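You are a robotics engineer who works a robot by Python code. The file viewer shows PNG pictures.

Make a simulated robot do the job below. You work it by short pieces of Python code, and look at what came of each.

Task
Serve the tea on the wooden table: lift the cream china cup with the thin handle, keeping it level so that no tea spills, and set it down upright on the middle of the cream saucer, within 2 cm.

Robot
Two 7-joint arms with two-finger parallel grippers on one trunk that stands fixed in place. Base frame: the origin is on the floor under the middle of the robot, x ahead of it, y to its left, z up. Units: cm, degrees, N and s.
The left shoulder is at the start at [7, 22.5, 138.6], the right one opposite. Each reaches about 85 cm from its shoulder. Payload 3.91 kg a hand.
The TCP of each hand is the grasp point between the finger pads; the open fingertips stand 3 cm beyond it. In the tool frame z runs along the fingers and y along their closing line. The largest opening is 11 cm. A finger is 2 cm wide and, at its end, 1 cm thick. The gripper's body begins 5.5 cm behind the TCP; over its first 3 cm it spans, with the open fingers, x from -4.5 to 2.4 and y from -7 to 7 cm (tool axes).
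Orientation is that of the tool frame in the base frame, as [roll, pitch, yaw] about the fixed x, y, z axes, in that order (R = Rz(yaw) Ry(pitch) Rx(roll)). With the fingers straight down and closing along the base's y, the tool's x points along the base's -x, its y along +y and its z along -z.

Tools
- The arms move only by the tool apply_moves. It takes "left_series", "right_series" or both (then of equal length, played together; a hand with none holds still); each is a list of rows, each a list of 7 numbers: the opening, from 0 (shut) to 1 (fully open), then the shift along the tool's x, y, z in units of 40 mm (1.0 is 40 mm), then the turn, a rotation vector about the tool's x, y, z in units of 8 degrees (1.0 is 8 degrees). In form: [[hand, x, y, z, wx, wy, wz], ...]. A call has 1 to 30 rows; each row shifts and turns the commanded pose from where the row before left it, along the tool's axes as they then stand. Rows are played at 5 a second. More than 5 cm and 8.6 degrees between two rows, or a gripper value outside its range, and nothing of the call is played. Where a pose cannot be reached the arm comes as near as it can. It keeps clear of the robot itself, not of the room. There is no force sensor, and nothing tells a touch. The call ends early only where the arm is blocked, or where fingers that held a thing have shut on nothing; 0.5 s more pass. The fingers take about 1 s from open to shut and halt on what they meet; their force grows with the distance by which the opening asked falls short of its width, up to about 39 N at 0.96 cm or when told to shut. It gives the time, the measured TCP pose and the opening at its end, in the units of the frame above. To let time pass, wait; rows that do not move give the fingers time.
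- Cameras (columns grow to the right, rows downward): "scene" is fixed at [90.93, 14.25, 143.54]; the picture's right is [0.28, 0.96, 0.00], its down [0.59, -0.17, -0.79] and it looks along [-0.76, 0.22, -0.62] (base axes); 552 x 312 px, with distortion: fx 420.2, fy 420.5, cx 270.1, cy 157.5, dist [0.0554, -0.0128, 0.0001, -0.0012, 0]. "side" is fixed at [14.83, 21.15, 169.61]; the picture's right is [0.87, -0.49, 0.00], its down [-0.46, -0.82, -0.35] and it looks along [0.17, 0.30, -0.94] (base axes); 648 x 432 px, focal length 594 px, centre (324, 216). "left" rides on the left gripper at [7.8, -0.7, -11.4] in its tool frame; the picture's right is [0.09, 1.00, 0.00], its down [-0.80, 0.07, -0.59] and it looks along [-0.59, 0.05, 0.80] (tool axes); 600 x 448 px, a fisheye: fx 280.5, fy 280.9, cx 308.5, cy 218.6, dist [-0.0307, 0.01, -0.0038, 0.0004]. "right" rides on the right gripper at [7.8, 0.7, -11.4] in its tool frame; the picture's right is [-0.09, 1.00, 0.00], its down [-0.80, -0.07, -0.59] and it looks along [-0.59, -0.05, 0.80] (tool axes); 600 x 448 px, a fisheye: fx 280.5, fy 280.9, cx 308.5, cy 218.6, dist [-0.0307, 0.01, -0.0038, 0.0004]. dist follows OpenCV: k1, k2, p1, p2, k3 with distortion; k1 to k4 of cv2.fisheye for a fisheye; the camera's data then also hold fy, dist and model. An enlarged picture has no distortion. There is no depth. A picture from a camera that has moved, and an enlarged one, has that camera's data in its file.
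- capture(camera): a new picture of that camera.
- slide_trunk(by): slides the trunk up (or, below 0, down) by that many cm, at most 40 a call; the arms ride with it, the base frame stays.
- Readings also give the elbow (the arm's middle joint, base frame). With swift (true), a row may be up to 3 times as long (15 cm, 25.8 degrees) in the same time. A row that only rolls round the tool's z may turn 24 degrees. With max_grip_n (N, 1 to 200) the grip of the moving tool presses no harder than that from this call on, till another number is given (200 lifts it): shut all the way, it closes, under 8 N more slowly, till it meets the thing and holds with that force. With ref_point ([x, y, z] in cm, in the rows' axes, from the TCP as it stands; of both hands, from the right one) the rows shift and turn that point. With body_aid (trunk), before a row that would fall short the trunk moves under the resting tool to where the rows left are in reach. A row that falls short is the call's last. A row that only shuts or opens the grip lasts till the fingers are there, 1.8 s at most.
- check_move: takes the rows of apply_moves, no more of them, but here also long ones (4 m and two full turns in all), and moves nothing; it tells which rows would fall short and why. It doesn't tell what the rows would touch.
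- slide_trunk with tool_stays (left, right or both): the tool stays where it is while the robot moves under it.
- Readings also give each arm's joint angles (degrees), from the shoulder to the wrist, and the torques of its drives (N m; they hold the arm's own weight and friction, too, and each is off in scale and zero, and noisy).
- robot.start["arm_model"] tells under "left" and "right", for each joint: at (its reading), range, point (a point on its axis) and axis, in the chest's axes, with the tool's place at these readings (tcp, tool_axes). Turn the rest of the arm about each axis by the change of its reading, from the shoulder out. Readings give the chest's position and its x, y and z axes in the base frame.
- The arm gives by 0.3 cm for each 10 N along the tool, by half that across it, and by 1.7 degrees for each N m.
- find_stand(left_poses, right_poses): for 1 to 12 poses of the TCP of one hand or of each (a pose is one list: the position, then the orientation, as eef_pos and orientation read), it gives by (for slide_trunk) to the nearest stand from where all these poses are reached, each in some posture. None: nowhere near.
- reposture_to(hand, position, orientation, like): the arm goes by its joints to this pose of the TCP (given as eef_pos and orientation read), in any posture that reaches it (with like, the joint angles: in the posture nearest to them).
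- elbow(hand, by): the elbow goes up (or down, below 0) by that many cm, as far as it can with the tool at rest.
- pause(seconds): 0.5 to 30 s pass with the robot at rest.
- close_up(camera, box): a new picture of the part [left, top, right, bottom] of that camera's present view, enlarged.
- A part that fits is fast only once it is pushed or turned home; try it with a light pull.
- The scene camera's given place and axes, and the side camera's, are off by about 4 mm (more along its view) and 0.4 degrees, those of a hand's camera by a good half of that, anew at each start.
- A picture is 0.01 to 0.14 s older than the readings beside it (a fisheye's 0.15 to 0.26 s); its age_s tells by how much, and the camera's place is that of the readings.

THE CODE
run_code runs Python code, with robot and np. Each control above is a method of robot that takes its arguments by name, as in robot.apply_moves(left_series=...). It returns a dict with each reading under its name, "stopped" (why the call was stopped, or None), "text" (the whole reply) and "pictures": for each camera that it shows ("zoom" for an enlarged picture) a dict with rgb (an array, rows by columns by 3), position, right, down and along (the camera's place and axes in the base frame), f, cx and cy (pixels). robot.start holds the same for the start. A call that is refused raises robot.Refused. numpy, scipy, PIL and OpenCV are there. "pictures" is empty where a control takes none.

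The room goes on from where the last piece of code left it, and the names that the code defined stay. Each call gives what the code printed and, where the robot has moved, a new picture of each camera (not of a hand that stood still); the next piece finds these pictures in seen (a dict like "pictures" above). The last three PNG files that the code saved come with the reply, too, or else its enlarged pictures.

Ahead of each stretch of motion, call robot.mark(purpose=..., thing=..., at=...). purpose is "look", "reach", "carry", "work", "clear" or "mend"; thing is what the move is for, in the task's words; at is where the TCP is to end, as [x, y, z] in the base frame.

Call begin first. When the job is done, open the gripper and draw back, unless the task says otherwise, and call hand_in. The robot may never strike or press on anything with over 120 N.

Request:
begin()

```text
The code runs in /workdir/runs/start0.
clock: 0.0
left_eef_pos: [35.76, 46.88, 103.73]
left_orientation: [-179.9, -0.1, 180.0]
left_finger_gap: 11.01
left_joint angles: [11.8, 91.4, -28.8, 106.0, -73.2, -3.4, 105.0]
left_joint torques: [9.69, 10.83, 8.68, 1.01, -0.08, 0.24, -0.06]
left_elbow: [8.8, 52.29, 138.74]
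right_eef_pos: [37.25, 4.2, 103.78]
right_orientation: [180.0, 0.0, -180.0]
right_finger_gap: 10.99
right_joint angles: [6.7, -5.8, -41.1, 106.5, 0.1, -115.2, 41.3]
right_joint torques: [8.58, -6.51, 0.07, 7.35, 0.02, 0.11, -0.02]
right_elbow: [11.93, -18.2, 109.13]
trunk travel left (down, up): [-88.1, 5.9]
chest position: [0.37, 0.34, 138.61]
chest axes: [[1.0, -0.0002, -0.0026], [0.0002, 1.0, -0.0024], [0.0026, 0.0024, 1.0]]
at 0 s; pictures: scene, right, left, side
```

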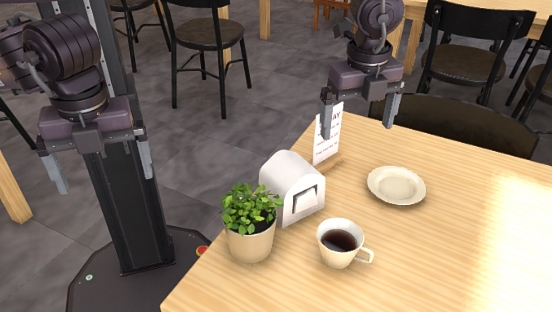

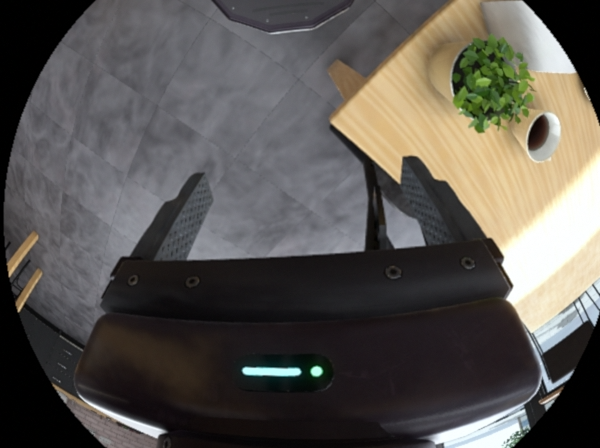

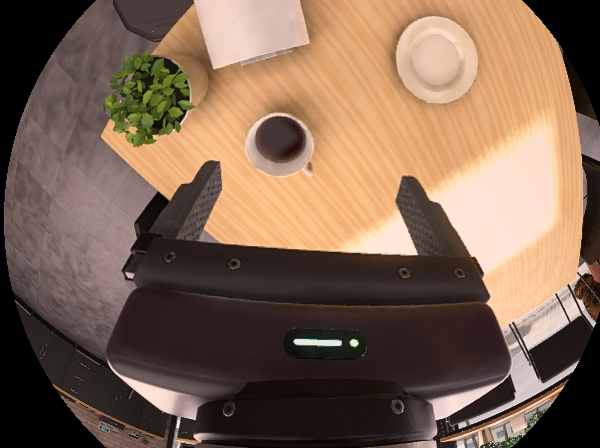

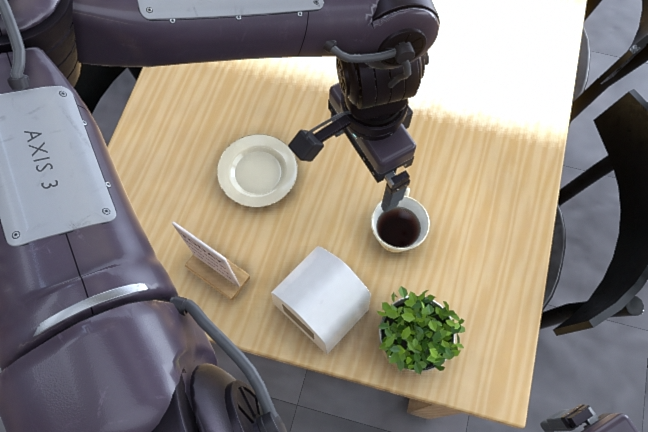

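```python
from PIL import Image
import cv2
S=robot.start
print(S.keys())
for k,p in S['pictures'].items():
    print(k,{a:(b if a!='rgb' else b.shape) for a,b in p.items()})
print(S['arm_model'])
Z={}
def zoom(cam,box,name):
    r=robot.close_up(camera=cam,box=box)
    p=r['pictures']['zoom']; Z[name]=p
    Image.fromarray(p['rgb']).save(name+'.png')
    print(name,{a:(b if a!='rgb' else b.shape) for a,b in p.items()})
    return p
zoom('scene',[300,200,390,280],'sc_cup')
zoom('side',[350,170,450,270],'si_cup')
zoom('left',[230,95,330,195],'l_cup')
```

```text
dict_keys(['stopped', 'text', 'clock', 'left_eef_pos', 'left_orientation', 'left_finger_gap', 'left_joint angles', 'left_joint torques', 'left_elbow', 'right_eef_pos', 'right_orientation', 'right_finger_gap', 'right_joint angles', 'right_joint torques', 'right_elbow', 'trunk travel left (down, up)', 'chest position', 'chest axes', 'pictures', 'arm_model'])
scene {'position': array([ 90.93,  14.25, 143.54]), 'right': array([0.2785, 0.9604, 0.    ]), 'down': array([ 0.5922, -0.1717, -0.7872]), 'along': array([-0.7561,  0.2193, -0.6166]), 'f': 420.2, 'cx': 270.1, 'cy': 157.5, 'fy': 420.5, 'dist': array([ 0.0554, -0.0128,  0.0001, -0.0012,  0.    ]), 'model': 'radial', 'age_s': 0.046, 'rgb': (312, 552, 3)}
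right {'position': array([ 29.62,   4.92, 115.07]), 'right': array([8.830e-02, 9.961e-01, 7.000e-04]), 'down': array([ 0.801 , -0.0715,  0.5943]), 'along': array([ 0.5921, -0.0518, -0.8042]), 'f': 280.5, 'cx': 308.5, 'cy': 218.6, 'fy': 280.9, 'dist': array([-0.0307,  0.01  , -0.0038,  0.0004]), 'model': 'fisheye', 'age_s': 0.207, 'rgb': (448, 600, 3)}
left {'position': array([ 27.93,  46.2 , 115.04]), 'right': array([-8.750e-02,  9.962e-01, -3.000e-04]), 'down': array([0.8016, 0.0706, 0.5936]), 'along': array([ 0.5913,  0.0516, -0.8048]), 'f': 280.5, 'cx': 308.5, 'cy': 218.6, 'fy': 280.9, 'dist': array([-0.0307,  0.01  , -0.0038,  0.0004]), 'model': 'fisheye', 'age_s': 0.208, 'rgb': (448, 600, 3)}
side {'position': array([ 14.83,  21.15, 169.61]), 'right': array([ 0.8699, -0.4933,  0.    ]), 'down': array([-0.4623, -0.8153, -0.3486]), 'along': array([ 0.1719,  0.3032, -0.9373]), 'f': 593.5, 'cx': 324.0, 'cy': 216.0, 'age_s': 0.035, 'rgb': (432, 648, 3)}
{'left': {'at': [11.78, 91.41, -28.83, 105.96, -73.15, -3.38, 104.96], 'range': [[-66.0, 170.0], [-23.0, 147.0], [-147.0, 147.0], [2.0, 144.0], [-84.0, 84.0], [-115.0, 115.0], [-172.0, 172.0]], 'point': [[6.64, 15.16, 0.07], [6.64, 22.16, 0.09], [6.59, 31.16, 0.33], [8.4, 52.17, 0.3], [35.17, 46.61, -7.97], [35.08, 46.21, -15.46], [35.11, 46.23, -20.96]], 'axis': [[0.0, -1.0, -0.0024], [0.9784, -0.0005, 0.2067], [0.0051, -0.9996, -0.0265], [-0.2908, 0.0239, -0.9565], [-0.2582, -0.9646, 0.0544], [-0.966, 0.2584, -0.0028], [-0.0039, -0.0037, 1.0]], 'slides': [False, False, False, False, False, False, False], 'tcp': [35.16, 46.28, -34.46], 'tool_axes': [[-1.0, 0.0003, -0.0039], [0.0002, 1.0, 0.0037], [0.0039, 0.0037, -1.0]]}, 'right': {'at': [6.72, -5.84, -41.05, 106.53, 0.08, -115.24, 41.32], 'range': [[-66.0, 170.0], [-23.0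, 147.0], [-147.0, 147.0], [2.0, 144.0], [-84.0, 84.0], [-115.0, 115.0], [-172.0, 172.0]], 'point': [[6.64, -15.84, 0.0], [6.64, -22.84, -0.02], [7.71, -21.9, -8.91], [11.69, -18.41, -29.32], [31.61, -0.84, -18.8], [36.69, 3.63, -15.55], [36.72, 3.65, -21.05]], 'axis': [[0.0, -1.0, -0.0024], [-0.9928, 0.0003, -0.1196], [0.119, 0.1043, -0.9874], [0.6612, -0.7502, 0.0005], [0.3248, 0.2857, -0.9016], [0.6602, -0.7511, -0.0001], [0.0051, 0.0046, -1.0]], 'slides': [False, False, False, False, False, False, False], 'tcp': [36.78, 3.71, -34.55], 'tool_axes': [[-1.0, 0.0001, -0.0051], [0.0001, 1.0, 0.0046], [0.0051, 0.0046, -1.0]]}}
sc_cup {'position': array([ 90.93,  14.25, 143.54]), 'right': array([0.2785, 0.9604, 0.    ]), 'down': array([ 0.5922, -0.1717, -0.7872]), 'along': array([-0.7561,  0.2193, -0.6166]), 'f': 1661.8, 'cx': -19.2, 'cy': -167.3, 'age_s': 0.046, 'rgb': (315, 552, 3)}
si_cup {'position': array([ 14.83,  21.15, 169.61]), 'right': array([ 0.8699, -0.4933,  0.    ]), 'down': array([-0.4623, -0.8153, -0.3486]), 'along': array([ 0.1719,  0.3032, -0.9373]), 'f': 2563.7, 'cx': -4.3, 'cy': 198.7, 'age_s': 0.035, 'rgb': (432, 648, 3)}
l_cup {'position': array([ 27.93,  46.2 , 115.04]), 'right': array([-8.750e-02,  9.962e-01, -3.000e-04]), 'down': array([0.8016, 0.0706, 0.5936]), 'along': array([ 0.5913,  0.0516, -0.8048]), 'f': 1481.6, 'cx': 469.0, 'cy': 724.7, 'age_s': 0.208, 'rgb': (600, 600, 3)}
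at 0 s; pictures: sc_cup.png, si_cup.png, l_cup.png
```

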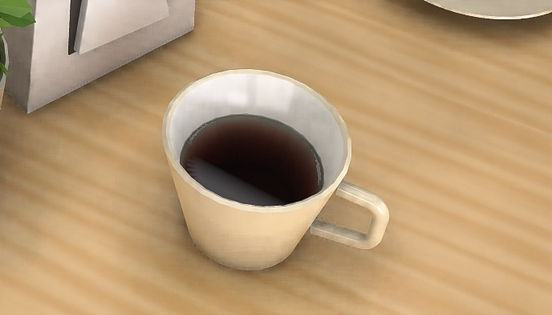

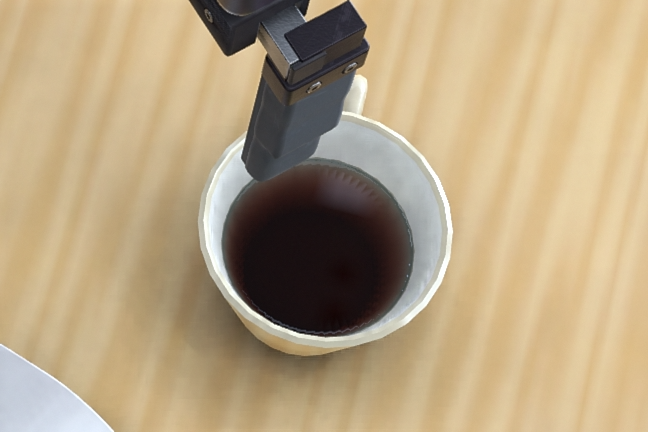

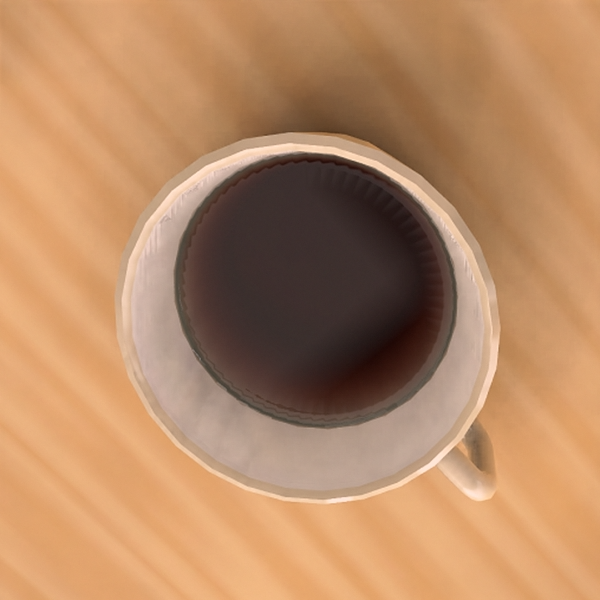

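```python
zoom('scene',[355,155,440,215],'sc_s')
zoom('side',[205,120,315,220],'si_s')
zoom('left',[385,5,490,115],'l_s')
```

```text
sc_s {'position': array([ 90.93,  14.25, 143.54]), 'right': array([0.2785, 0.9604, 0.    ]), 'down': array([ 0.5922, -0.1717, -0.7872]), 'along': array([-0.7561,  0.2193, -0.6166]), 'f': 2209.7, 'cx': -390.4, 'cy': 13.1, 'age_s': 0.046, 'rgb': (315, 552, 3)}
si_s {'position': array([ 14.83,  21.15, 169.61]), 'right': array([ 0.8699, -0.4933,  0.    ]), 'down': array([-0.4623, -0.8153, -0.3486]), 'along': array([ 0.1719,  0.3032, -0.9373]), 'f': 2563.7, 'cx': 600.5, 'cy': 414.7, 'age_s': 0.035, 'rgb': (432, 648, 3)}
l_s {'position': array([ 27.93,  46.2 , 115.04]), 'right': array([-8.750e-02,  9.962e-01, -3.000e-04]), 'down': array([0.8016, 0.0706, 0.5936]), 'along': array([ 0.5913,  0.0516, -0.8048]), 'f': 704.2, 'cx': -179.3, 'cy': 881.3, 'age_s': 0.208, 'rgb': (600, 600, 3)}
at 0 s; pictures: sc_s.png, si_s.png, l_s.png
```

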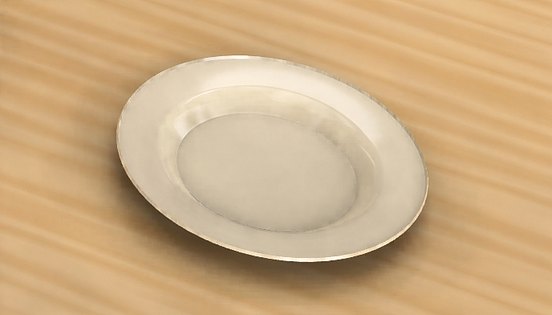

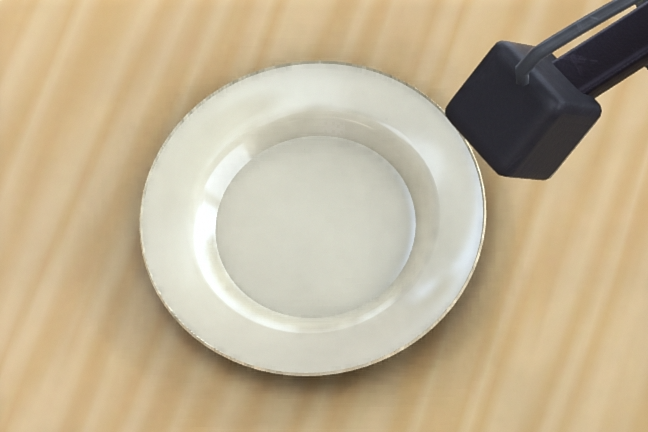

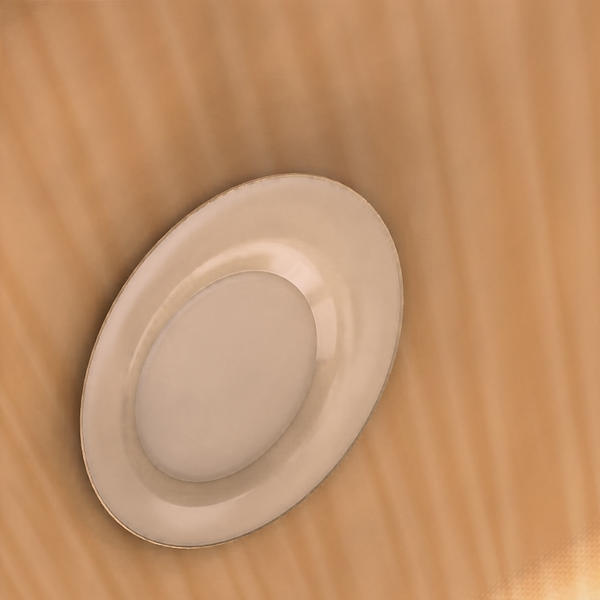

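```python
from scipy.optimize import least_squares
from scipy.spatial.transform import Rotation as Rot
def ray(p,u,v):
    fy=p.get('fy',p['f'])
    if 'dist' in p and p.get('model')=='fisheye':
        K=np.array([[p['f'],0,p['cx']],[0,fy,p['cy']],[0,0,1]])
        x,y=cv2.fisheye.undistortPoints(np.array([[[u,v]]],float),K,np.array(p['dist'],float))[0,0]
    elif 'dist' in p:
        K=np.array([[p['f'],0,p['cx']],[0,fy,p['cy']],[0,0,1]])
        x,y=cv2.undistortPoints(np.array([[[u,v]]],float),K,np.array(p['dist'],float))[0,0]
    else:
        x,y=(u-p['cx'])/p['f'],(v-p['cy'])/fy
    d=x*np.array(p['right'])+y*np.array(p['down'])+np.array(p['along'])
    return np.array(p['position'],float),d/np.linalg.norm(d)
def onz(p,u,v,z):
    o,d=ray(p,u,v); return o+d*(z-o[2])/d[2]
def proj(p,P):
    P=np.atleast_2d(P)-np.array(p['position'])
    X=np.stack([P@p['right'],P@p['down'],P@p['along']],1)
    fy=p.get('fy',p['f'])
    K=np.array([[p['f'],0,p['cx']],[0,fy,p['cy']],[0,0,1]])
    if p.get('model')=='fisheye':
        return cv2.fisheye.projectPoints(X[None],np.zeros(3),np.zeros(3),K,np.array(p['dist'],float))[0][0]
    return cv2.projectPoints(X,np.zeros(3),np.zeros(3),K,np.array(p.get('dist',np.zeros(5)),float))[0][:,0]
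def tri(obs):
    A=np.zeros((3,3));b=np.zeros(3);rs=[]
    for p,u,v in obs:
        o,d=ray(p,u,v);M=np.eye(3)-np.outer(d,d);A+=M;b+=M@o;rs.append((o,M))
    X=np.linalg.solve(A,b)
    return X,[round(float(np.linalg.norm(M@(X-o))),2) for o,M in rs]
def fitc(data,x0):
    def res(x):
        return np.concatenate([[np.linalg.norm(onz(Z[k],u,v,x[2])[:2]-x[:2])-x[3] for u,v in pts] for k,pts in data.items()])
    r=least_squares(res,x0); print('joint',r.x.round(2),'rms',np.sqrt(np.mean(r.fun**2)).round(3))
    for k,pts in data.items():
        P=np.array([onz(Z[k],u,v,r.x[2])[:2] for u,v in pts])
        q=least_squares(lambda x:np.linalg.norm(P-x[:2],axis=1)-x[2],r.x[[0,1,3]])
        print('  ',k,q.x.round(2),np.sqrt(np.mean(q.fun**2)).round(3))
    return r.x
rim={'sc_cup':[(163,125),(170,103),(190,83),(215,72),(245,69),(280,75),(315,92),(340,118),(351,148),(345,175),(325,196),(300,207),(270,211),(235,207),(200,190),(175,163)],
'si_cup':[(199,225),(206,185),(225,152),(380,122),(420,153),(445,195),(452,235),(443,275),(415,315),(370,342),(320,349),(275,338),(235,308),(208,267)],
'l_cup':[(116,310),(127,250),(160,192),(215,150),(290,132),(365,143),(430,180),(478,240),(499,320),(490,385),(455,445),(400,485),(330,503),(260,494),(195,462),(140,400)]}
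cr=fitc(rim,[45,40,82,4.5])
srim={'sc_s':[(117,135),(130,97),(170,68),(235,55),(300,64),(360,90),(410,135),(429,185),(415,225),(370,253),(310,262),(240,253),(180,226),(135,184)],
'si_s':[(140,220),(160,150),(210,96),(270,68),(320,62),(380,72),(430,100),(487,215),(470,280),(420,338),(360,368),(305,376),(240,363),(180,321),(150,272)],
'l_s':[(80,420),(95,345),(140,265),(210,200),(295,173),(360,195),(397,250),(403,305),(385,380),(335,465),(260,527),(180,548),(120,523),(88,470)]}
sr=fitc(srim,[30,60,77,7])
sfl={'sc_s':[(177,160),(195,126),(245,112),(300,124),(340,152),(357,188),(340,219),(290,232),(235,221),(192,191)],
'si_s':[(216,225),(235,174),(275,144),(320,136),(370,149),(405,185),(415,225),(400,272),(360,307),(315,317),(265,305),(228,270)],
'l_s':[(135,410),(150,350),(195,295),(255,270),(300,290),(317,340),(305,390),(265,450),(200,481),(155,465)]}
sf=fitc(sfl,[30,60,76,4])
```

```text
joint [41.4  43.16 80.75  4.65] rms 0.285
   sc_cup [41.29 42.88  4.62] 0.051
   si_cup [41.14 42.95  4.66] 0.035
   l_cup [41.76 43.53  4.61] 0.026
joint [26.57 64.7  75.87  6.93] rms 0.298
   sc_s [26.46 64.58  7.03] 0.077
   si_s [26.22 64.61  6.93] 0.03
   l_s [27.08 64.99  6.82] 0.044
joint [26.55 64.73 74.8   4.03] rms 0.286
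   sc_s [26.43 64.58  4.06] 0.06
   si_s [26.21 64.66  4.04] 0.033
   l_s [27.09 64.97  3.98] 0.033
at 0 s; pictures: none, as the robot has not moved
```

```python
zoom('scene',[200,90,400,290],'sc_n')
zoom('side',[255,225,485,385],'si_n')
zoom('right',[420,0,600,180],'r_n')
print(tri([(Z['sc_cup'],383,208),(Z['si_cup'],357,82),(Z['l_cup'],482,490)]))
```

```text
sc_n {'position': array([ 90.93,  14.25, 143.54]), 'right': array([0.2785, 0.9604, 0.    ]), 'down': array([ 0.5922, -0.1717, -0.7872]), 'along': array([-0.7561,  0.2193, -0.6166]), 'f': 663.9, 'cx': 229.0, 'cy': 106.3, 'age_s': 0.046, 'rgb': (315, 552, 3)}
si_n {'position': array([ 14.83,  21.15, 169.61]), 'right': array([ 0.8699, -0.4933,  0.    ]), 'down': array([-0.4623, -0.8153, -0.3486]), 'along': array([ 0.1719,  0.3032, -0.9373]), 'f': 1602.3, 'cx': 199.8, 'cy': -24.3, 'age_s': 0.035, 'rgb': (432, 648, 3)}
r_n {'position': array([ 29.62,   4.92, 115.07]), 'right': array([8.830e-02, 9.961e-01, 7.000e-04]), 'down': array([ 0.801 , -0.0715,  0.5943]), 'along': array([ 0.5921, -0.0518, -0.8042]), 'f': 300.3, 'cx': -44.3, 'cy': 644.0, 'age_s': 0.207, 'rgb': (600, 600, 3)}
(array([46.03458987, 47.86307759, 79.24221532]), [0.18, 0.28, 0.43])
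at 0 s; pictures: sc_n.png, si_n.png, r_n.png
```

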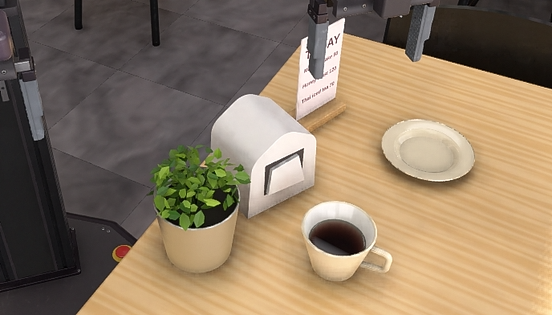

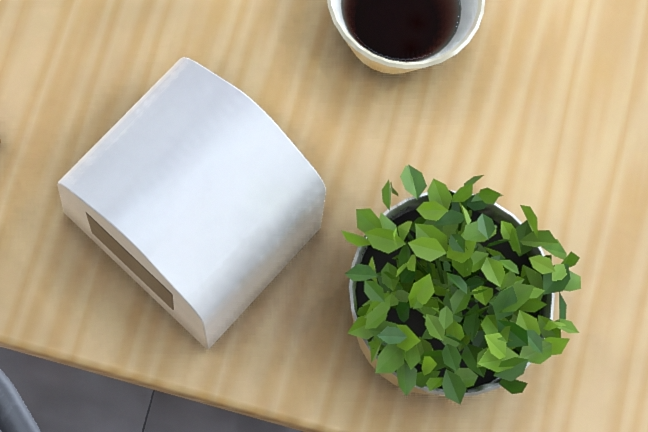

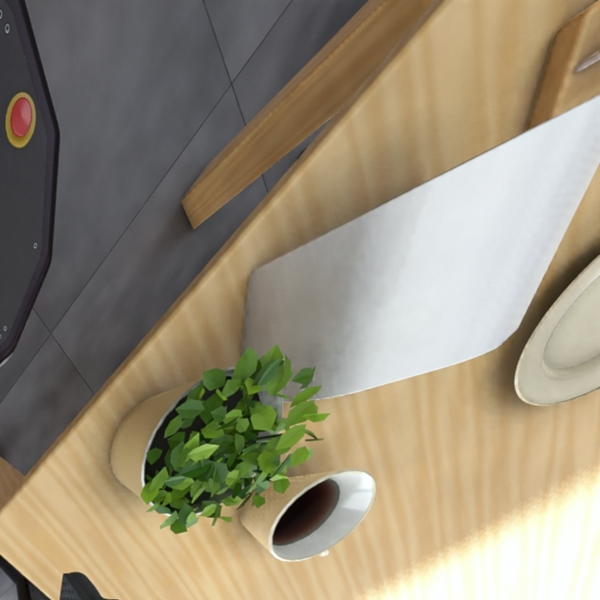

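```python
zoom('scene',[300,30,420,150],'sc_g')
zoom('side',[280,70,450,220],'si_g')
zoom('right',[505,100,575,170],'r_cup')
```

```text
sc_g {'position': array([ 90.93,  14.25, 143.54]), 'right': array([0.2785, 0.9604, 0.    ]), 'down': array([ 0.5922, -0.1717, -0.7872]), 'along': array([-0.7561,  0.2193, -0.6166]), 'f': 1107.9, 'cx': 40.1, 'cy': 334.1, 'age_s': 0.046, 'rgb': (315, 552, 3)}
si_g {'position': array([ 14.83,  21.15, 169.61]), 'right': array([ 0.8699, -0.4933,  0.    ]), 'down': array([-0.4623, -0.8153, -0.3486]), 'along': array([ 0.1719,  0.3032, -0.9373]), 'f': 1709.2, 'cx': 205.9, 'cy': 420.5, 'age_s': 0.035, 'rgb': (432, 648, 3)}
r_cup {'position': array([ 29.62,   4.92, 115.07]), 'right': array([8.830e-02, 9.961e-01, 7.000e-04]), 'down': array([ 0.801 , -0.0715,  0.5943]), 'along': array([ 0.5921, -0.0518, -0.8042]), 'f': 757.8, 'cx': -661.1, 'cy': 661.7, 'age_s': 0.207, 'rgb': (600, 600, 3)}
at 0 s; pictures: sc_g.png, si_g.png, r_cup.png
```

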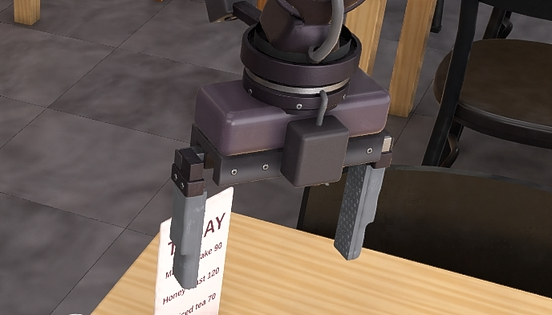

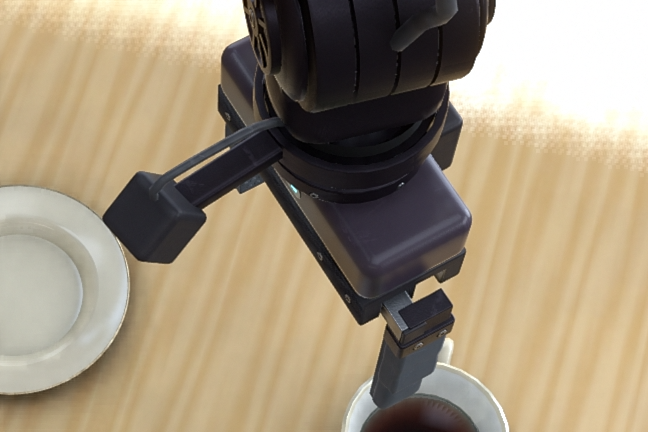

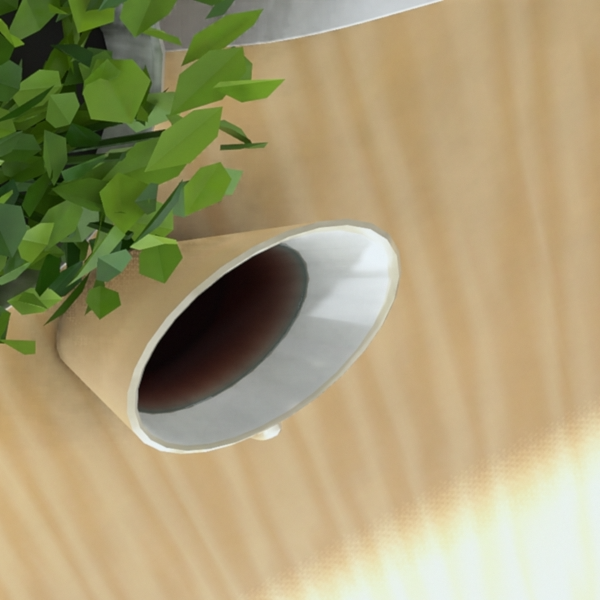

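```python
rim['r_cup']=[(128,405),(137,365),(170,315),(225,264),(285,232),(335,221),(380,230),(398,260),(393,300),(360,355),(305,405),(240,441),(185,453),(145,441)]
cr=fitc(rim,[45,40,82,4.5])
tea={'sc_cup':[(180,160),(195,128),(240,114),(285,124),(315,150),(325,180)],
'si_cup':[(221,245),(232,205),(330,160),(375,178),(403,213),(413,255),(400,300),(235,295)],
'l_cup':[(174,285),(190,222),(240,170),(310,152),(390,180),(440,235),(457,300),(435,375),(390,414),(325,428),(255,410),(195,355)],
'r_cup':[(280,244),(302,255),(308,285),(290,325),(245,375),(195,404),(150,413)]}
tl=fitc(tea,[41,43,78,4])
P=S['pictures']
print('table corner',tri([(P['scene'],162,303),(P['side'],526,426),(P['right'],330,119),(P['left'],101,137)]))
print('napkin front top corner +y',tri([(Z['sc_n'],316,137),(Z['si_n'],185,57),(P['left'],309,42)]))
print('napkin front top corner -y',tri([(Z['sc_n'],249,171),(Z['si_n'],326,187),(P['left'],213,68)]))
print('napkin top front',tri([(Z['sc_n'],287,131),(Z['si_n'],258,103)]))
print('plant',tri([(Z['sc_n'],197,175),(Z['si_n'],465,285),(P['left'],148,98),(P['right'],495,83)]))
for z in (85,90): print([onz(Z['si_n'],u,v,z).round(1) for u,v in [(410,166),(482,176),(530,207),(578,256),(342,234)]])
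print('sign top',tri([(Z['sc_n'],346,18),(P['side'],174,222)]), onz(P['side'],226,260,90))
def Rof(o): return Rot.from_euler('xyz',o,degrees=True).as_matrix()
def draw(p,pts,name,sc=1):
    im=p['rgb'].copy()
    if sc!=1: im=cv2.resize(im,None,fx=sc,fy=sc,interpolation=cv2.INTER_CUBIC)
    for u,v in proj(p,np.array(pts)):
        cv2.circle(im,(int(round((u+.5)*sc-.5)),int(round((v+.5)*sc-.5))),2,(255,0,0),-1)
    Image.fromarray(im).save(name+'.png')
R0=Rof(S['left_orientation']);p0=np.array(S['left_eef_pos'])
tips=[p0+R0@np.array([x,y,3]) for x in(-1,1) for y in(-6.5,-5.5,5.5,6.5)]
draw(Z['sc_g'],tips,'a',2);draw(Z['si_g'],tips,'b',2);draw(P['left'],tips,'c',2)
```

```text
joint [41.43 43.19 80.94  4.66] rms 0.274
   sc_cup [41.43 42.8   4.61] 0.051
   si_cup [41.09 42.91  4.66] 0.035
   l_cup [41.69 43.55  4.58] 0.026
   r_cup [41.5  43.39  4.71] 0.022
joint [41.43 43.25 78.66  3.56] rms 0.286
   sc_cup [41.45 42.78  3.63] 0.04
   si_cup [41.03 42.88  3.62] 0.023
   l_cup [41.73 43.54  3.54] 0.026
   r_cup [41.44 43.28  3.65] 0.038
table corner (array([42.22505619,  7.52339489, 73.57718302]), [0.49, 0.28, 0.56, 0.82])
napkin front top corner +y (array([27.58778836, 45.56433594, 83.43384939]), [0.43, 0.37, 0.75])
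napkin front top corner -y (array([30.81940733, 34.97891052, 82.73629035]), [0.56, 0.14, 0.61])
napkin top front (array([29.07923925, 40.04279229, 87.2470377 ]), [0.07, 0.07])
plant (array([33.47482237, 27.0513389 , 85.80462113]), [0.79, 0.61, 1.03, 0.29])
[array([34.8, 33.4, 85. ]), array([37.9, 31. , 85. ]), array([39.2, 28.3, 85. ]), array([39.9, 24.9, 85. ]), array([29.7, 32.1, 85. ])]
[array([33.6, 32.7, 90. ]), array([36.5, 30.4, 90. ]), array([37.8, 27.9, 90. ]), array([38.5, 24.7, 90. ]), array([28.8, 31.4, 90. ])]
sign top (array([10.45720131, 56.27917506, 91.09096935]), [0.1, 0.1]) [14.33298235 47.94813335 90.        ]
at 0 s; pictures: a.png, b.png, c.png
```

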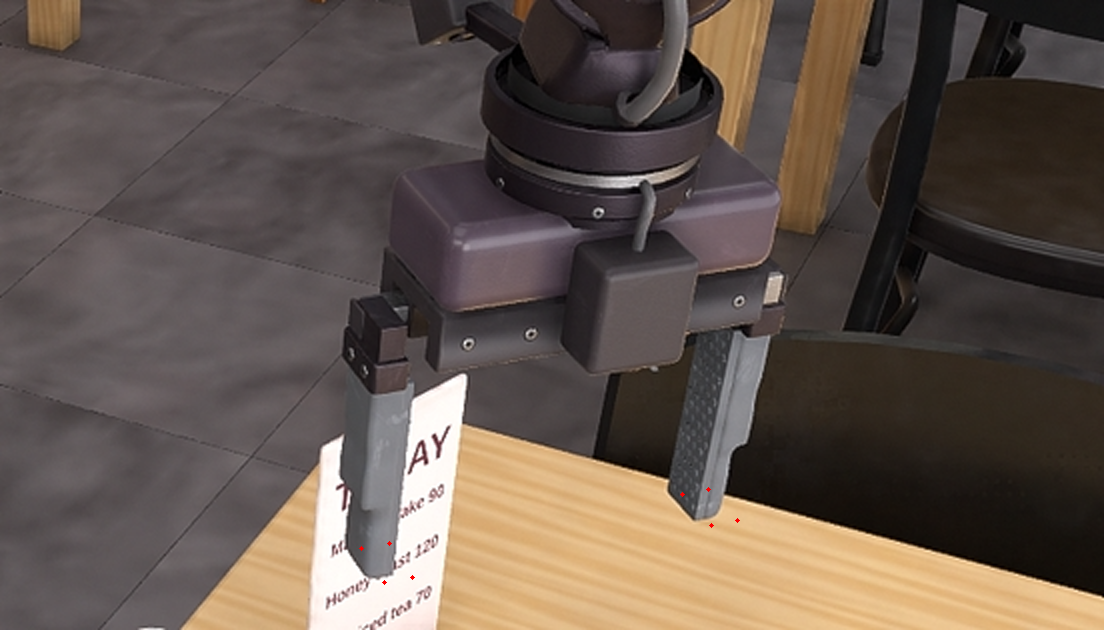

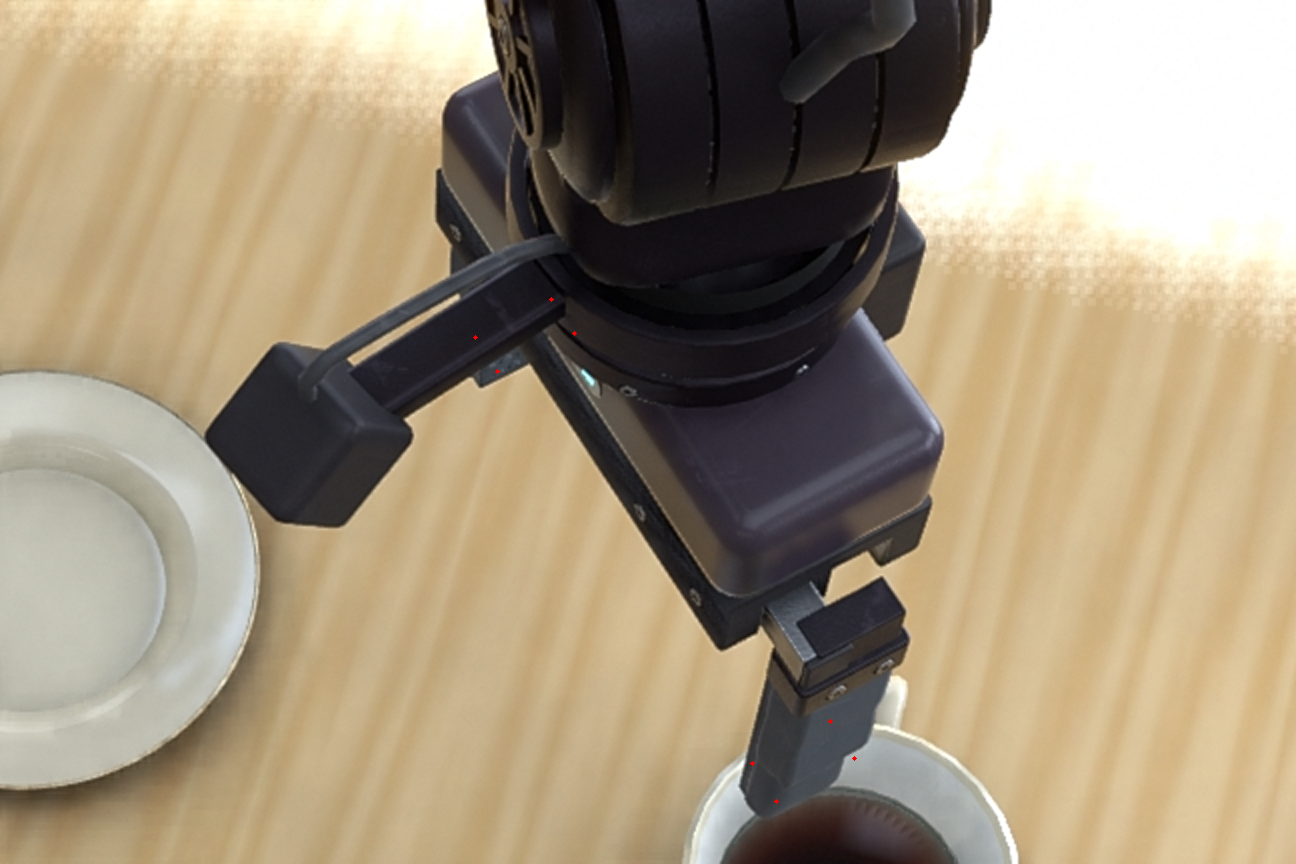

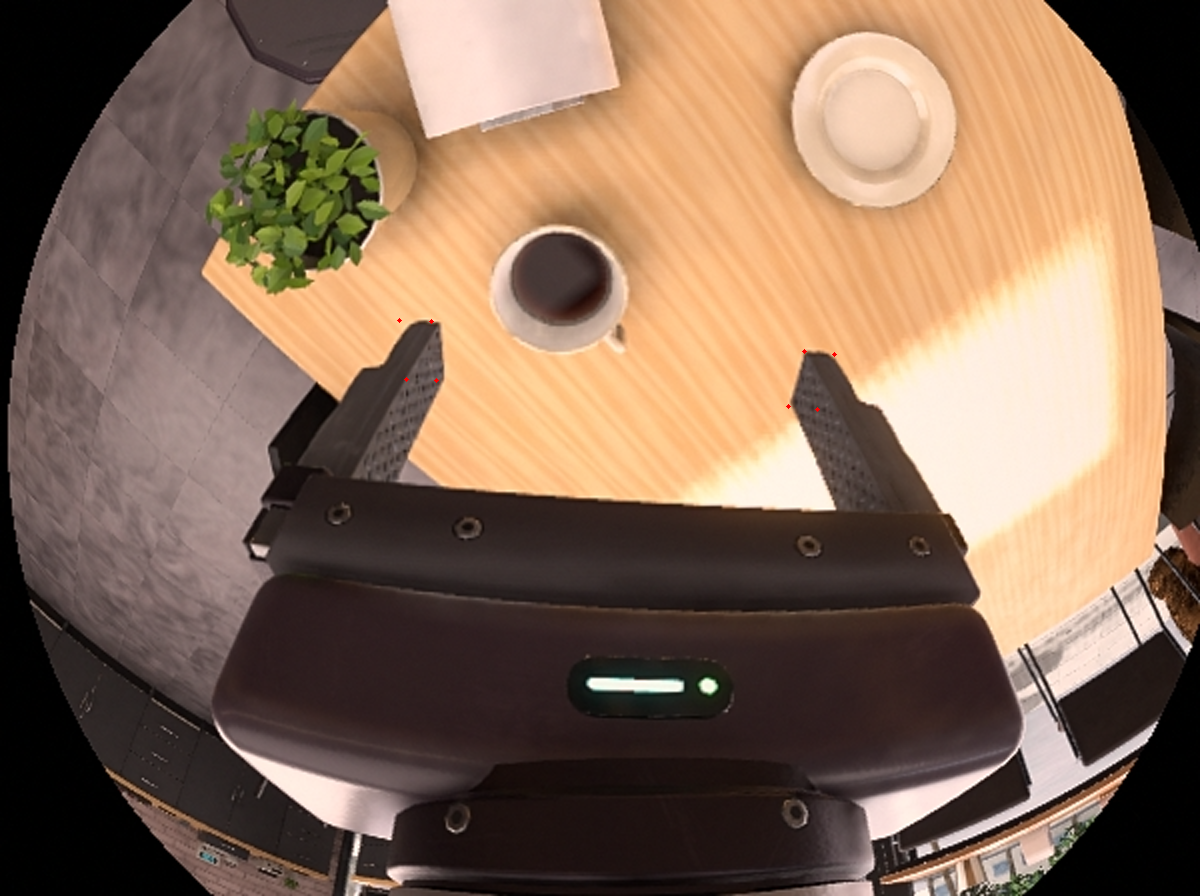

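```python
O=[180,0,180]
print(robot.find_stand(left_poses=[[41.55,43.35,87]+O,[41.55,43.35,80]+O,[26.7,64.9,85]+O,[26.7,64.9,80.3]+O,[26.7,64.9,95]+O]))
def rows_from(path,p,R,Rs=None,g=1.0):
    rows=[];p=np.array(p,float)
    for i,q in enumerate(path):
        Rn=R if Rs is None else Rs[i]
        d=R.T@(np.array(q)-p)/4
        w=np.degrees(Rot.from_matrix(R.T@Rn).as_rotvec())/8
        gi=g[i] if hasattr(g,'__len__') else g
        rows.append([float(gi)]+[float(a) for a in d]+[float(a) for a in w]);p=np.array(q,float);R=Rn
    return rows
Rd=Rof(O)
path=[[41.55,43.35,87],[41.55,43.35,80],[41.55,43.35,85],[34,54,85],[26.7,64.9,85],[26.7,64.9,80.3]]
r=robot.check_move(left_series=rows_from(path,p0,R0,[Rd]*6));print(r)
```

```text
{'stopped': None, 'text': 'by: -20.0', 'by': -20.0, 'pictures': {}}
{'stopped': None, 'text': 'every row is in reach', 'every row is in reach': '', 'pictures': {}}
at 0 s; pictures: scene, side
```

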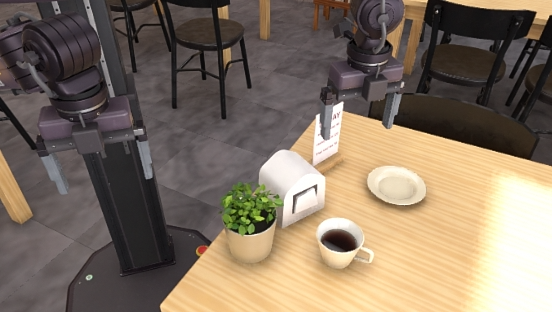

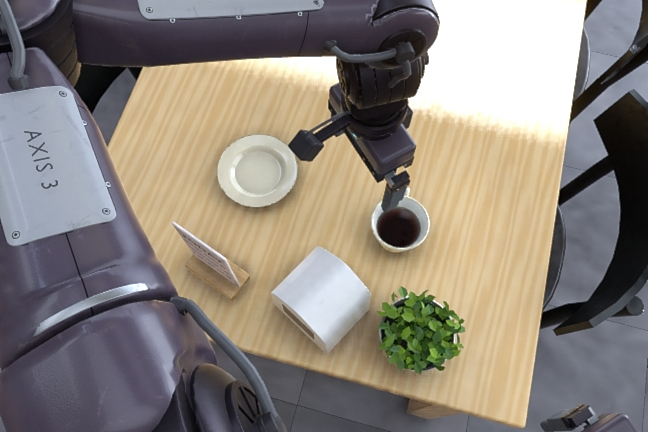

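```python
for dz in (1,2,4,6):
    path=[[41.55,43.35,87],[41.55,43.35,80-dz],[41.55,43.35,85],[34,54,85],[26.7,64.9,85],[26.7,64.9,80.3-dz]]
    print(dz,robot.check_move(left_series=rows_from(path,p0,R0,[Rd]*6))['text'])
M=S['arm_model']['left']
def fk(q,chest):
    T=np.eye(4)
    pts=[]
    for i in range(7):
        a=np.array(M['axis'][i]);a=a/np.linalg.norm(a);c=np.array(M['point'][i])
        pts.append(T[:3,:3]@c+T[:3,3]+chest)
        Ri=Rot.from_rotvec(a*np.radians(q[i]-M['at'][i])).as_matrix()
        Ti=np.eye(4);Ti[:3,:3]=Ri;Ti[:3,3]=c-Ri@c;T=T@Ti
    return T[:3,:3]@np.array(M['tcp'])+T[:3,3]+chest,T[:3,:3]@np.array(M['tool_axes']).T,pts
lo,hi=np.array(M['range']).T
def ik(p,R,q0,chest):
    def f(q):
        a,b,_=fk(q,chest);return np.r_[a-p,30*Rot.from_matrix(b.T@R).as_rotvec(),0.003*(q-q0)]
    r=least_squares(f,np.clip(q0,lo+.01,hi-.01),bounds=(lo,hi));return r.x,np.linalg.norm(r.fun[:6])
for dz in (0,-8,-12):
    ch=np.array(S['chest position'])+[0,0,dz];q=np.array(M['at']);print(dz)
    for p in [[41.55,43.35,87],[41.55,43.35,80],[41.55,43.35,85],[34,54,85],[26.7,64.9,85],[26.7,64.9,80.3]]:
        q,e=ik(np.array(p),Rd,q,ch);print(p,q.round(0),round(e,2),fk(q,ch)[2][3].round(0))
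```

```text
1 every row is in reach
2 every row is in reach
4 every row is in reach
6 every row is in reach
0
[41.55, 43.35, 87] [ 24.  59. -45.  74. -66. -22.  88.] 0.0 [ 15.  48. 124.]
[41.55, 43.35, 80] [ 25.  51. -49.  60. -57. -21.  78.] 0.0 [ 17.  45. 121.]
[41.55, 43.35, 85] [ 25.  57. -46.  71. -64. -22.  85.] 0.0 [ 16.  47. 123.]
[34, 54, 85] [ 14.  71. -46.  70. -54.  -8.  78.] 0.0 [ 11.  50. 128.]
[26.7, 64.9, 85] [  8.  75. -49.  56. -48.   8.  67.] 0.0 [ 10.  51. 130.]
[26.7, 64.9, 80.3] [ 14.  65. -54.  42. -47.   9.  60.] 0.0 [ 12.  49. 126.]
-8
[41.55, 43.35, 87] [ 26.  66. -39.  86. -78. -20.  97.] 0.0 [ 14.  49. 119.]
[41.55, 43.35, 80] [ 24.  60. -43.  76. -68. -22.  89.] 0.0 [ 15.  48. 117.]
[41.55, 43.35, 85] [ 25.  65. -41.  83. -75. -21.  95.] 0.0 [ 14.  49. 119.]
[34, 54, 85] [ 14.  83. -45.  84. -59.  -4.  87.] 0.0 [ 10.  52. 126.]
[26.7, 64.9, 85] [  7.  91. -53.  73. -46.  13.  78.] 0.0 [  8.  53. 130.]
[26.7, 64.9, 80.3] [  9.  83. -54.  64. -46.  11.  73.] 0.0 [  9.  52. 126.]
-12
[41.55, 43.35, 87] [ 28.  69. -37.  90. -83. -18. 101.] 0.0 [ 14.  50. 117.]
[41.55, 43.35, 80] [ 25.  64. -41.  82. -73. -22.  93.] 0.0 [ 14.  49. 114.]
[41.55, 43.35, 85] [ 27.  68. -38.  88. -80. -19.  99.] 0.0 [ 14.  50. 116.]
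[34, 54, 85] [ 17.  89. -46.  90. -61.  -1.  90.] 0.0 [  9.  52. 125.]
[26.7, 64.9, 85] [ 13.  98. -57.  79. -47.  15.  80.] 0.0 [  8.  52. 129.]
[26.7, 64.9, 80.3] [ 12.  90. -57.  72. -46.  13.  77.] 0.0 [  8.  53. 125.]
at 0 s; pictures: scene, side
```

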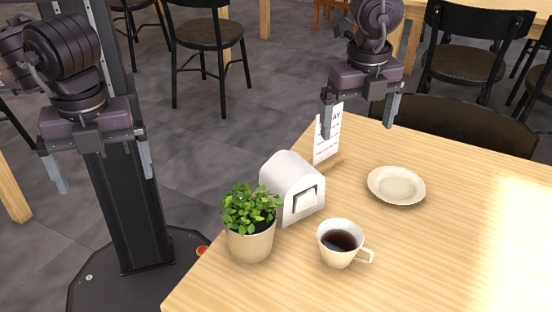

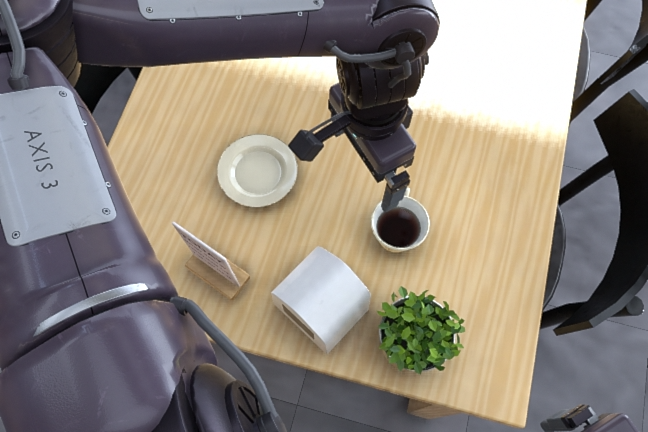

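```python
def ease(n): 
    t=np.arange(1,n+1)/n; return t*t*(3-2*t)
def bez(ctrl,s):
    c=[np.array(a,float) for a in ctrl]
    while len(c)>1: c=[a*(1-s)+b*s for a,b in zip(c[:-1],c[1:])]
    return c[0]
pre=np.array([41.55,43.35,86.5])
path=[bez([p0,[41.55,43.35,96],pre],s) for s in ease(9)]
robot.mark(purpose='reach',thing='cream china cup',at=[41.55,43.35,80.0])
r=robot.apply_moves(left_series=rows_from(path,p0,R0,[Rd]*9));print(r['text'])
```

```text
clock: 3.0
left_eef_pos: [41.31, 43.03, 86.53]
left_orientation: [-179.9, -0.1, 179.9]
left_finger_gap: 11.01
left_joint angles: [21.8, 58.7, -41.1, 75.4, -67.1, -24.0, 87.3]
left_joint torques: [13.49, 8.93, 7.79, 3.57, -0.22, 0.13, -0.03]
left_elbow: [14.43, 47.55, 123.57]
right_eef_pos: [37.23, 4.25, 103.82]
right_orientation: [-179.9, -0.1, -180.0]
right_finger_gap: 10.99
right_joint angles: [6.8, -5.9, -41.2, 106.6, 0.1, -115.5, 41.5]
right_joint torques: [8.66, -6.9, -0.19, 7.26, 0.03, 0.05, -0.02]
right_elbow: [12.22, -18.21, 109.32]
left joints allow a turn about the tool's z of: [270.0, -350.0]
trunk travel left (down, up): [-88.1, 5.9]
chest position: [0.41, 0.29, 138.56]
chest axes: [[1.0, 0.0, -0.0029], [0.0, 1.0, -0.0022], [0.0029, 0.0022, 1.0]]
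at 3 s; pictures: scene, left, side
```

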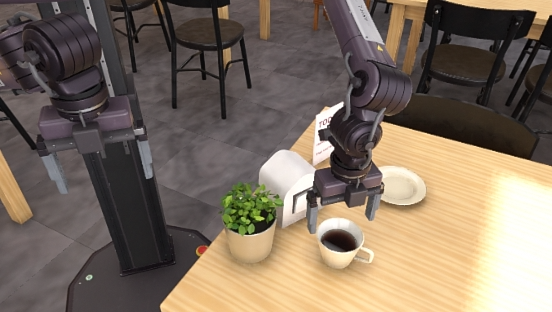

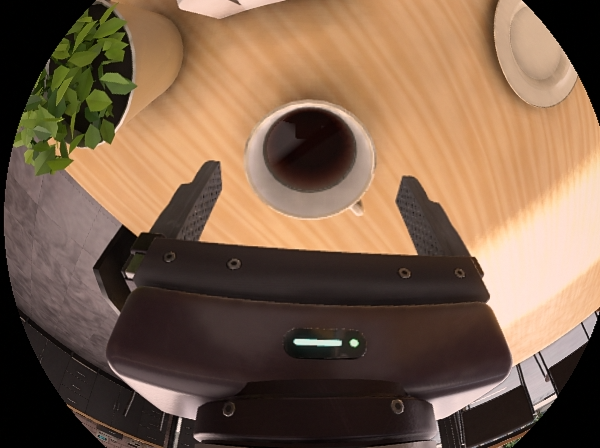

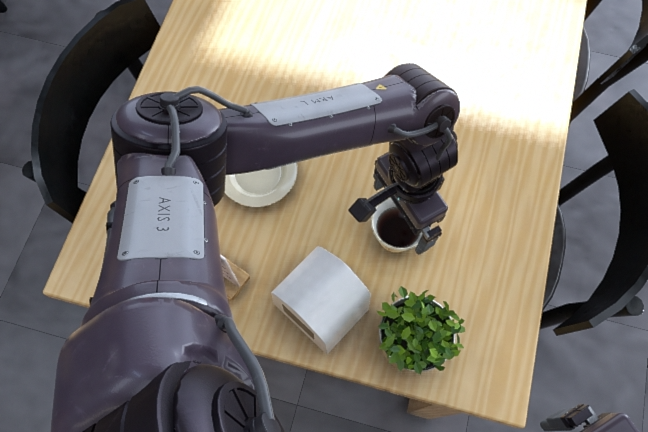

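```python
r1=r
zoom('left',[230,85,390,235],'l_cup2')
zoom('left',[480,0,590,115],'l_s2')
zoom('scene',[295,185,395,280],'sc_cup2')
```

```text
l_cup2 {'position': array([33.61, 42.54, 97.92]), 'right': array([-0.0871,  0.9962, -0.0018]), 'down': array([0.8028, 0.0712, 0.592 ]), 'along': array([ 0.5899,  0.0502, -0.806 ]), 'f': 931.9, 'cx': 293.8, 'cy': 522.2, 'age_s': 0.213, 'rgb': (600, 600, 3)}
l_s2 {'position': array([33.61, 42.54, 97.92]), 'right': array([-0.0871,  0.9962, -0.0018]), 'down': array([0.8028, 0.0712, 0.592 ]), 'along': array([ 0.5899,  0.0502, -0.806 ]), 'f': 355.5, 'cx': -162.5, 'cy': 762.2, 'age_s': 0.213, 'rgb': (600, 600, 3)}
sc_cup2 {'position': array([ 90.93,  14.25, 143.54]), 'right': array([0.2785, 0.9604, 0.    ]), 'down': array([ 0.5922, -0.1717, -0.7872]), 'along': array([-0.7561,  0.2193, -0.6166]), 'f': 1399.1, 'cx': 27.4, 'cy': -91.2, 'age_s': 0.017, 'rgb': (315, 552, 3)}
at 3 s; pictures: l_cup2.png, l_s2.png, sc_cup2.png
```

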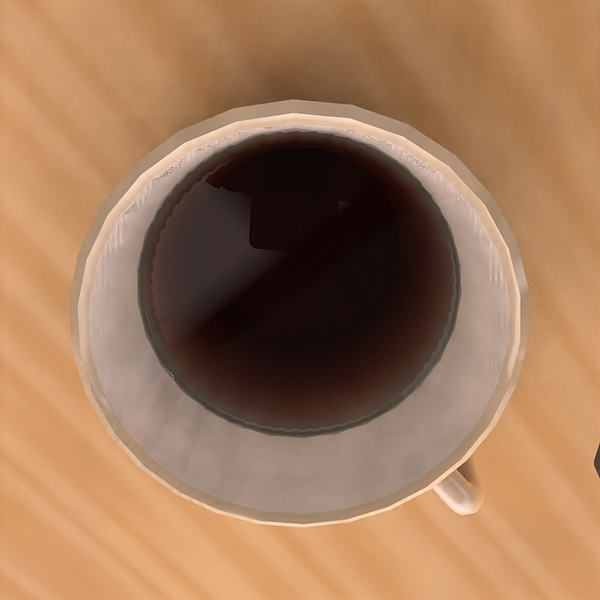

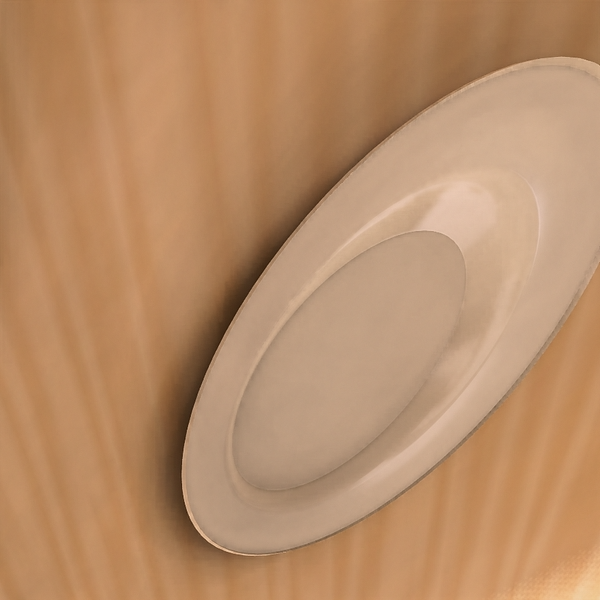

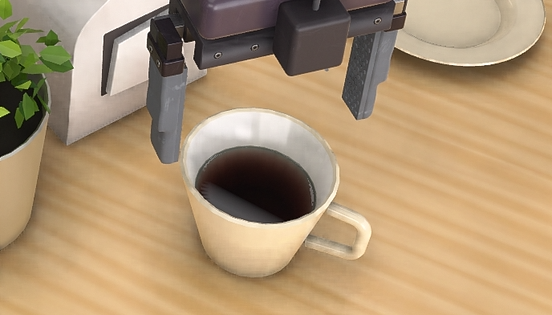

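```python
rim['l_cup2']=[(70,312),(78,255),(102,203),(137,160),(183,129),(237,108),(294,99),(352,104),(408,122),(456,153),(494,195),(519,247),(529,304),(522,363),(498,420),(457,470),(401,507),(336,524),(270,524),(205,508),(148,474),(105,428),(79,372)]
srim['l_s2']=[(182,480),(195,400),(235,312),(300,222),(380,143),(470,84),(555,57),(598,265),(540,352),(470,435),(390,502),(310,543),(250,555),(200,532)]
sfl['l_s2']=[(232,440),(250,375),(300,305),(360,254),(425,230),(458,247),(466,285),(445,350),(395,420),(335,470),(275,490),(242,477)]
cr=fitc(rim,[45,40,82,4.5])
fitc({k:rim[k] for k in('l_cup','l_cup2')},cr)
fitc({k:rim[k] for k in('l_cup','l_cup2','r_cup')},cr)
sr=fitc(srim,sr);sf=fitc(sfl,sf)
fitc({k:sfl[k] for k in('l_s','l_s2')},sf)
# bundle with camera mounting errors
cams={'sc':(0.4,0.4),'si':(0.4,0.4),'l':(0.22,0.22),'r':(0.22,0.22)}
names=list(cams)
def adj(p,e):
    B=np.stack([p['right'],p['down'],p['along']],1);q=dict(p)
    q['position']=np.array(p['position'])+B@e[:3];B2=B@Rot.from_rotvec(np.radians(e[3:])).as_matrix()
    q['right'],q['down'],q['along']=B2.T;return q
base={'sc_cup':[(200,251),(215,262),(235,269),(255,270),(275,264)]}
p1=np.array(r1['left_eef_pos']);R1=Rof(r1['left_orientation'])
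known=[('sc',Z['sc_g'],p0+R0@[-1,5.5,3],(348,260)),('sc',Z['sc_g'],p0+R0@[1,5.5,3],(334,245)),
('sc',Z['sc_cup2'],p1+R1@[-1,5.5,3],(358,120)),('sc',Z['sc_cup2'],p1+R1@[1,5.5,3],(342,98)),
('l',P['left'],p0+R0@[1,-5.5,3],(219,161)),('l',P['left'],p0+R0@[1,5.5,3],(402,176)),('l',P['left'],p0+R0@[-1,-5.5,3],(221.5,188)),('l',P['left'],p0+R0@[-1,5.5,3],(395,201))]
def bres(x):
    E={n:x[6*i:6*i+6] for i,n in enumerate(names)};out=[]
    for n in names: out+=list(E[n][:3]/cams[n][0])+list(E[n][3:]/cams[n][1])
    for j,D in enumerate((rim,srim,sfl,tea)):
        c=x[24+4*j:28+4*j]
        for k,pts in D.items():
            q=adj(Z[k],E[k.split('_')[0]])
            out+=[(np.linalg.norm(onz(q,u,v,c[2])[:2]-c[:2])-c[3])/0.15 for u,v in pts]
    for n,p,X,(u,v) in known:
        o,d=ray(adj(p,E[n]),u,v);out+=list(np.cross(X-o,d)/0.12)
    return np.array(out)
b=least_squares(bres,np.r_[np.zeros(24),cr,sr,sf,tl]);print(b.x[:24].reshape(4,6).round(2));print(b.x[24:].reshape(4,4).round(2))
E={n:b.x[6*i:6*i+6] for i,n in enumerate(names)}
C=b.x[24:28]
for z in (73.5,74,74.5,75):
    print(z,[round(np.linalg.norm(onz(adj(Z['sc_cup'],E['sc']),u,v,z)[:2]-C[:2]),2) for u,v in base['sc_cup']],[round(np.linalg.norm(onz(adj(Z['si_cup'],E['si']),u,v,z)[:2]-C[:2]),2) for u,v in [(275,349),(300,355),(325,353)]],[round(np.linalg.norm(onz(adj(Z['r_cup'],E['r']),u,v,z)[:2]-C[:2]),2) for u,v in [(57,330),(57,350)]])
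```

```text
joint [41.49 43.23 80.94  4.62] rms 0.257
   sc_cup [41.43 42.8   4.61] 0.051
   si_cup [41.09 42.91  4.66] 0.035
   l_cup [41.69 43.55  4.58] 0.026
   r_cup [41.5  43.39  4.71] 0.022
   l_cup2 [41.65 43.33  4.52] 0.019
joint [42.04 43.42 80.11  4.72] rms 0.051
   l_cup [42.02 43.48  4.69] 0.027
   l_cup2 [42.05 43.37  4.74] 0.02
joint [41.65 43.43 80.88  4.6 ] rms 0.117
   l_cup [41.71 43.54  4.59] 0.026
   l_cup2 [41.68 43.34  4.54] 0.019
   r_cup [41.52 43.46  4.72] 0.022
joint [26.69 64.72 75.8   6.92] rms 0.327
   sc_s [26.39 64.63  7.04] 0.077
   si_s [26.23 64.64  6.93] 0.03
   l_s [27.08 65.02  6.83] 0.044
   l_s2 [27.22 64.58  6.8 ] 0.051
joint [26.72 64.74 74.7   4.02] rms 0.339
   sc_s [26.33 64.66  4.07] 0.06
   si_s [26.23 64.71  4.04] 0.033
   l_s [27.08 65.02  3.99] 0.033
   l_s2 [27.24 64.65  4.  ] 0.028
joint [27.06 65.33 73.99  4.1 ] rms 0.047
   l_s [27.07 65.35  4.06] 0.034
   l_s2 [27.05 65.31  4.12] 0.029
[[ 0.12 -0.41 -0.03 -0.4   0.19  0.21]
 [ 0.07 -0.13  0.09  0.16  0.19 -0.08]
 [-0.11  0.1  -0.47  0.14 -0.25 -0.11]
 [-0.04  0.02  0.2  -0.05 -0.19 -0.02]]
[[41.69 43.14 80.76  4.66]
 [26.82 64.98 75.5   6.97]
 [26.83 64.98 74.45  4.06]
 [41.69 43.15 78.4   3.62]]
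73.5 [np.float64(2.73), np.float64(2.65), np.float64(2.58), np.float64(2.57), np.float64(2.58)] [np.float64(2.73), np.float64(2.72), np.float64(2.74)] [np.float64(2.65), np.float64(2.75)]
74 [np.float64(3.01), np.float64(3.0), np.float64(2.97), np.float64(2.93), np.float64(2.86)] [np.float64(2.9), np.float64(2.88), np.float64(2.87)] [np.float64(3.03), np.float64(3.0)]
74.5 [np.float64(3.31), np.float64(3.36), np.float64(3.35), np.float64(3.3), np.float64(3.16)] [np.float64(3.06), np.float64(3.04), np.float64(3.01)] [np.float64(3.43), np.float64(3.3)]
75 [np.float64(3.62), np.float64(3.72), np.float64(3.74), np.float64(3.67), np.float64(3.48)] [np.float64(3.23), np.float64(3.2), np.float64(3.14)] [np.float64(3.84), np.float64(3.63)]
at 3 s; pictures: none, as the robot has not moved
```

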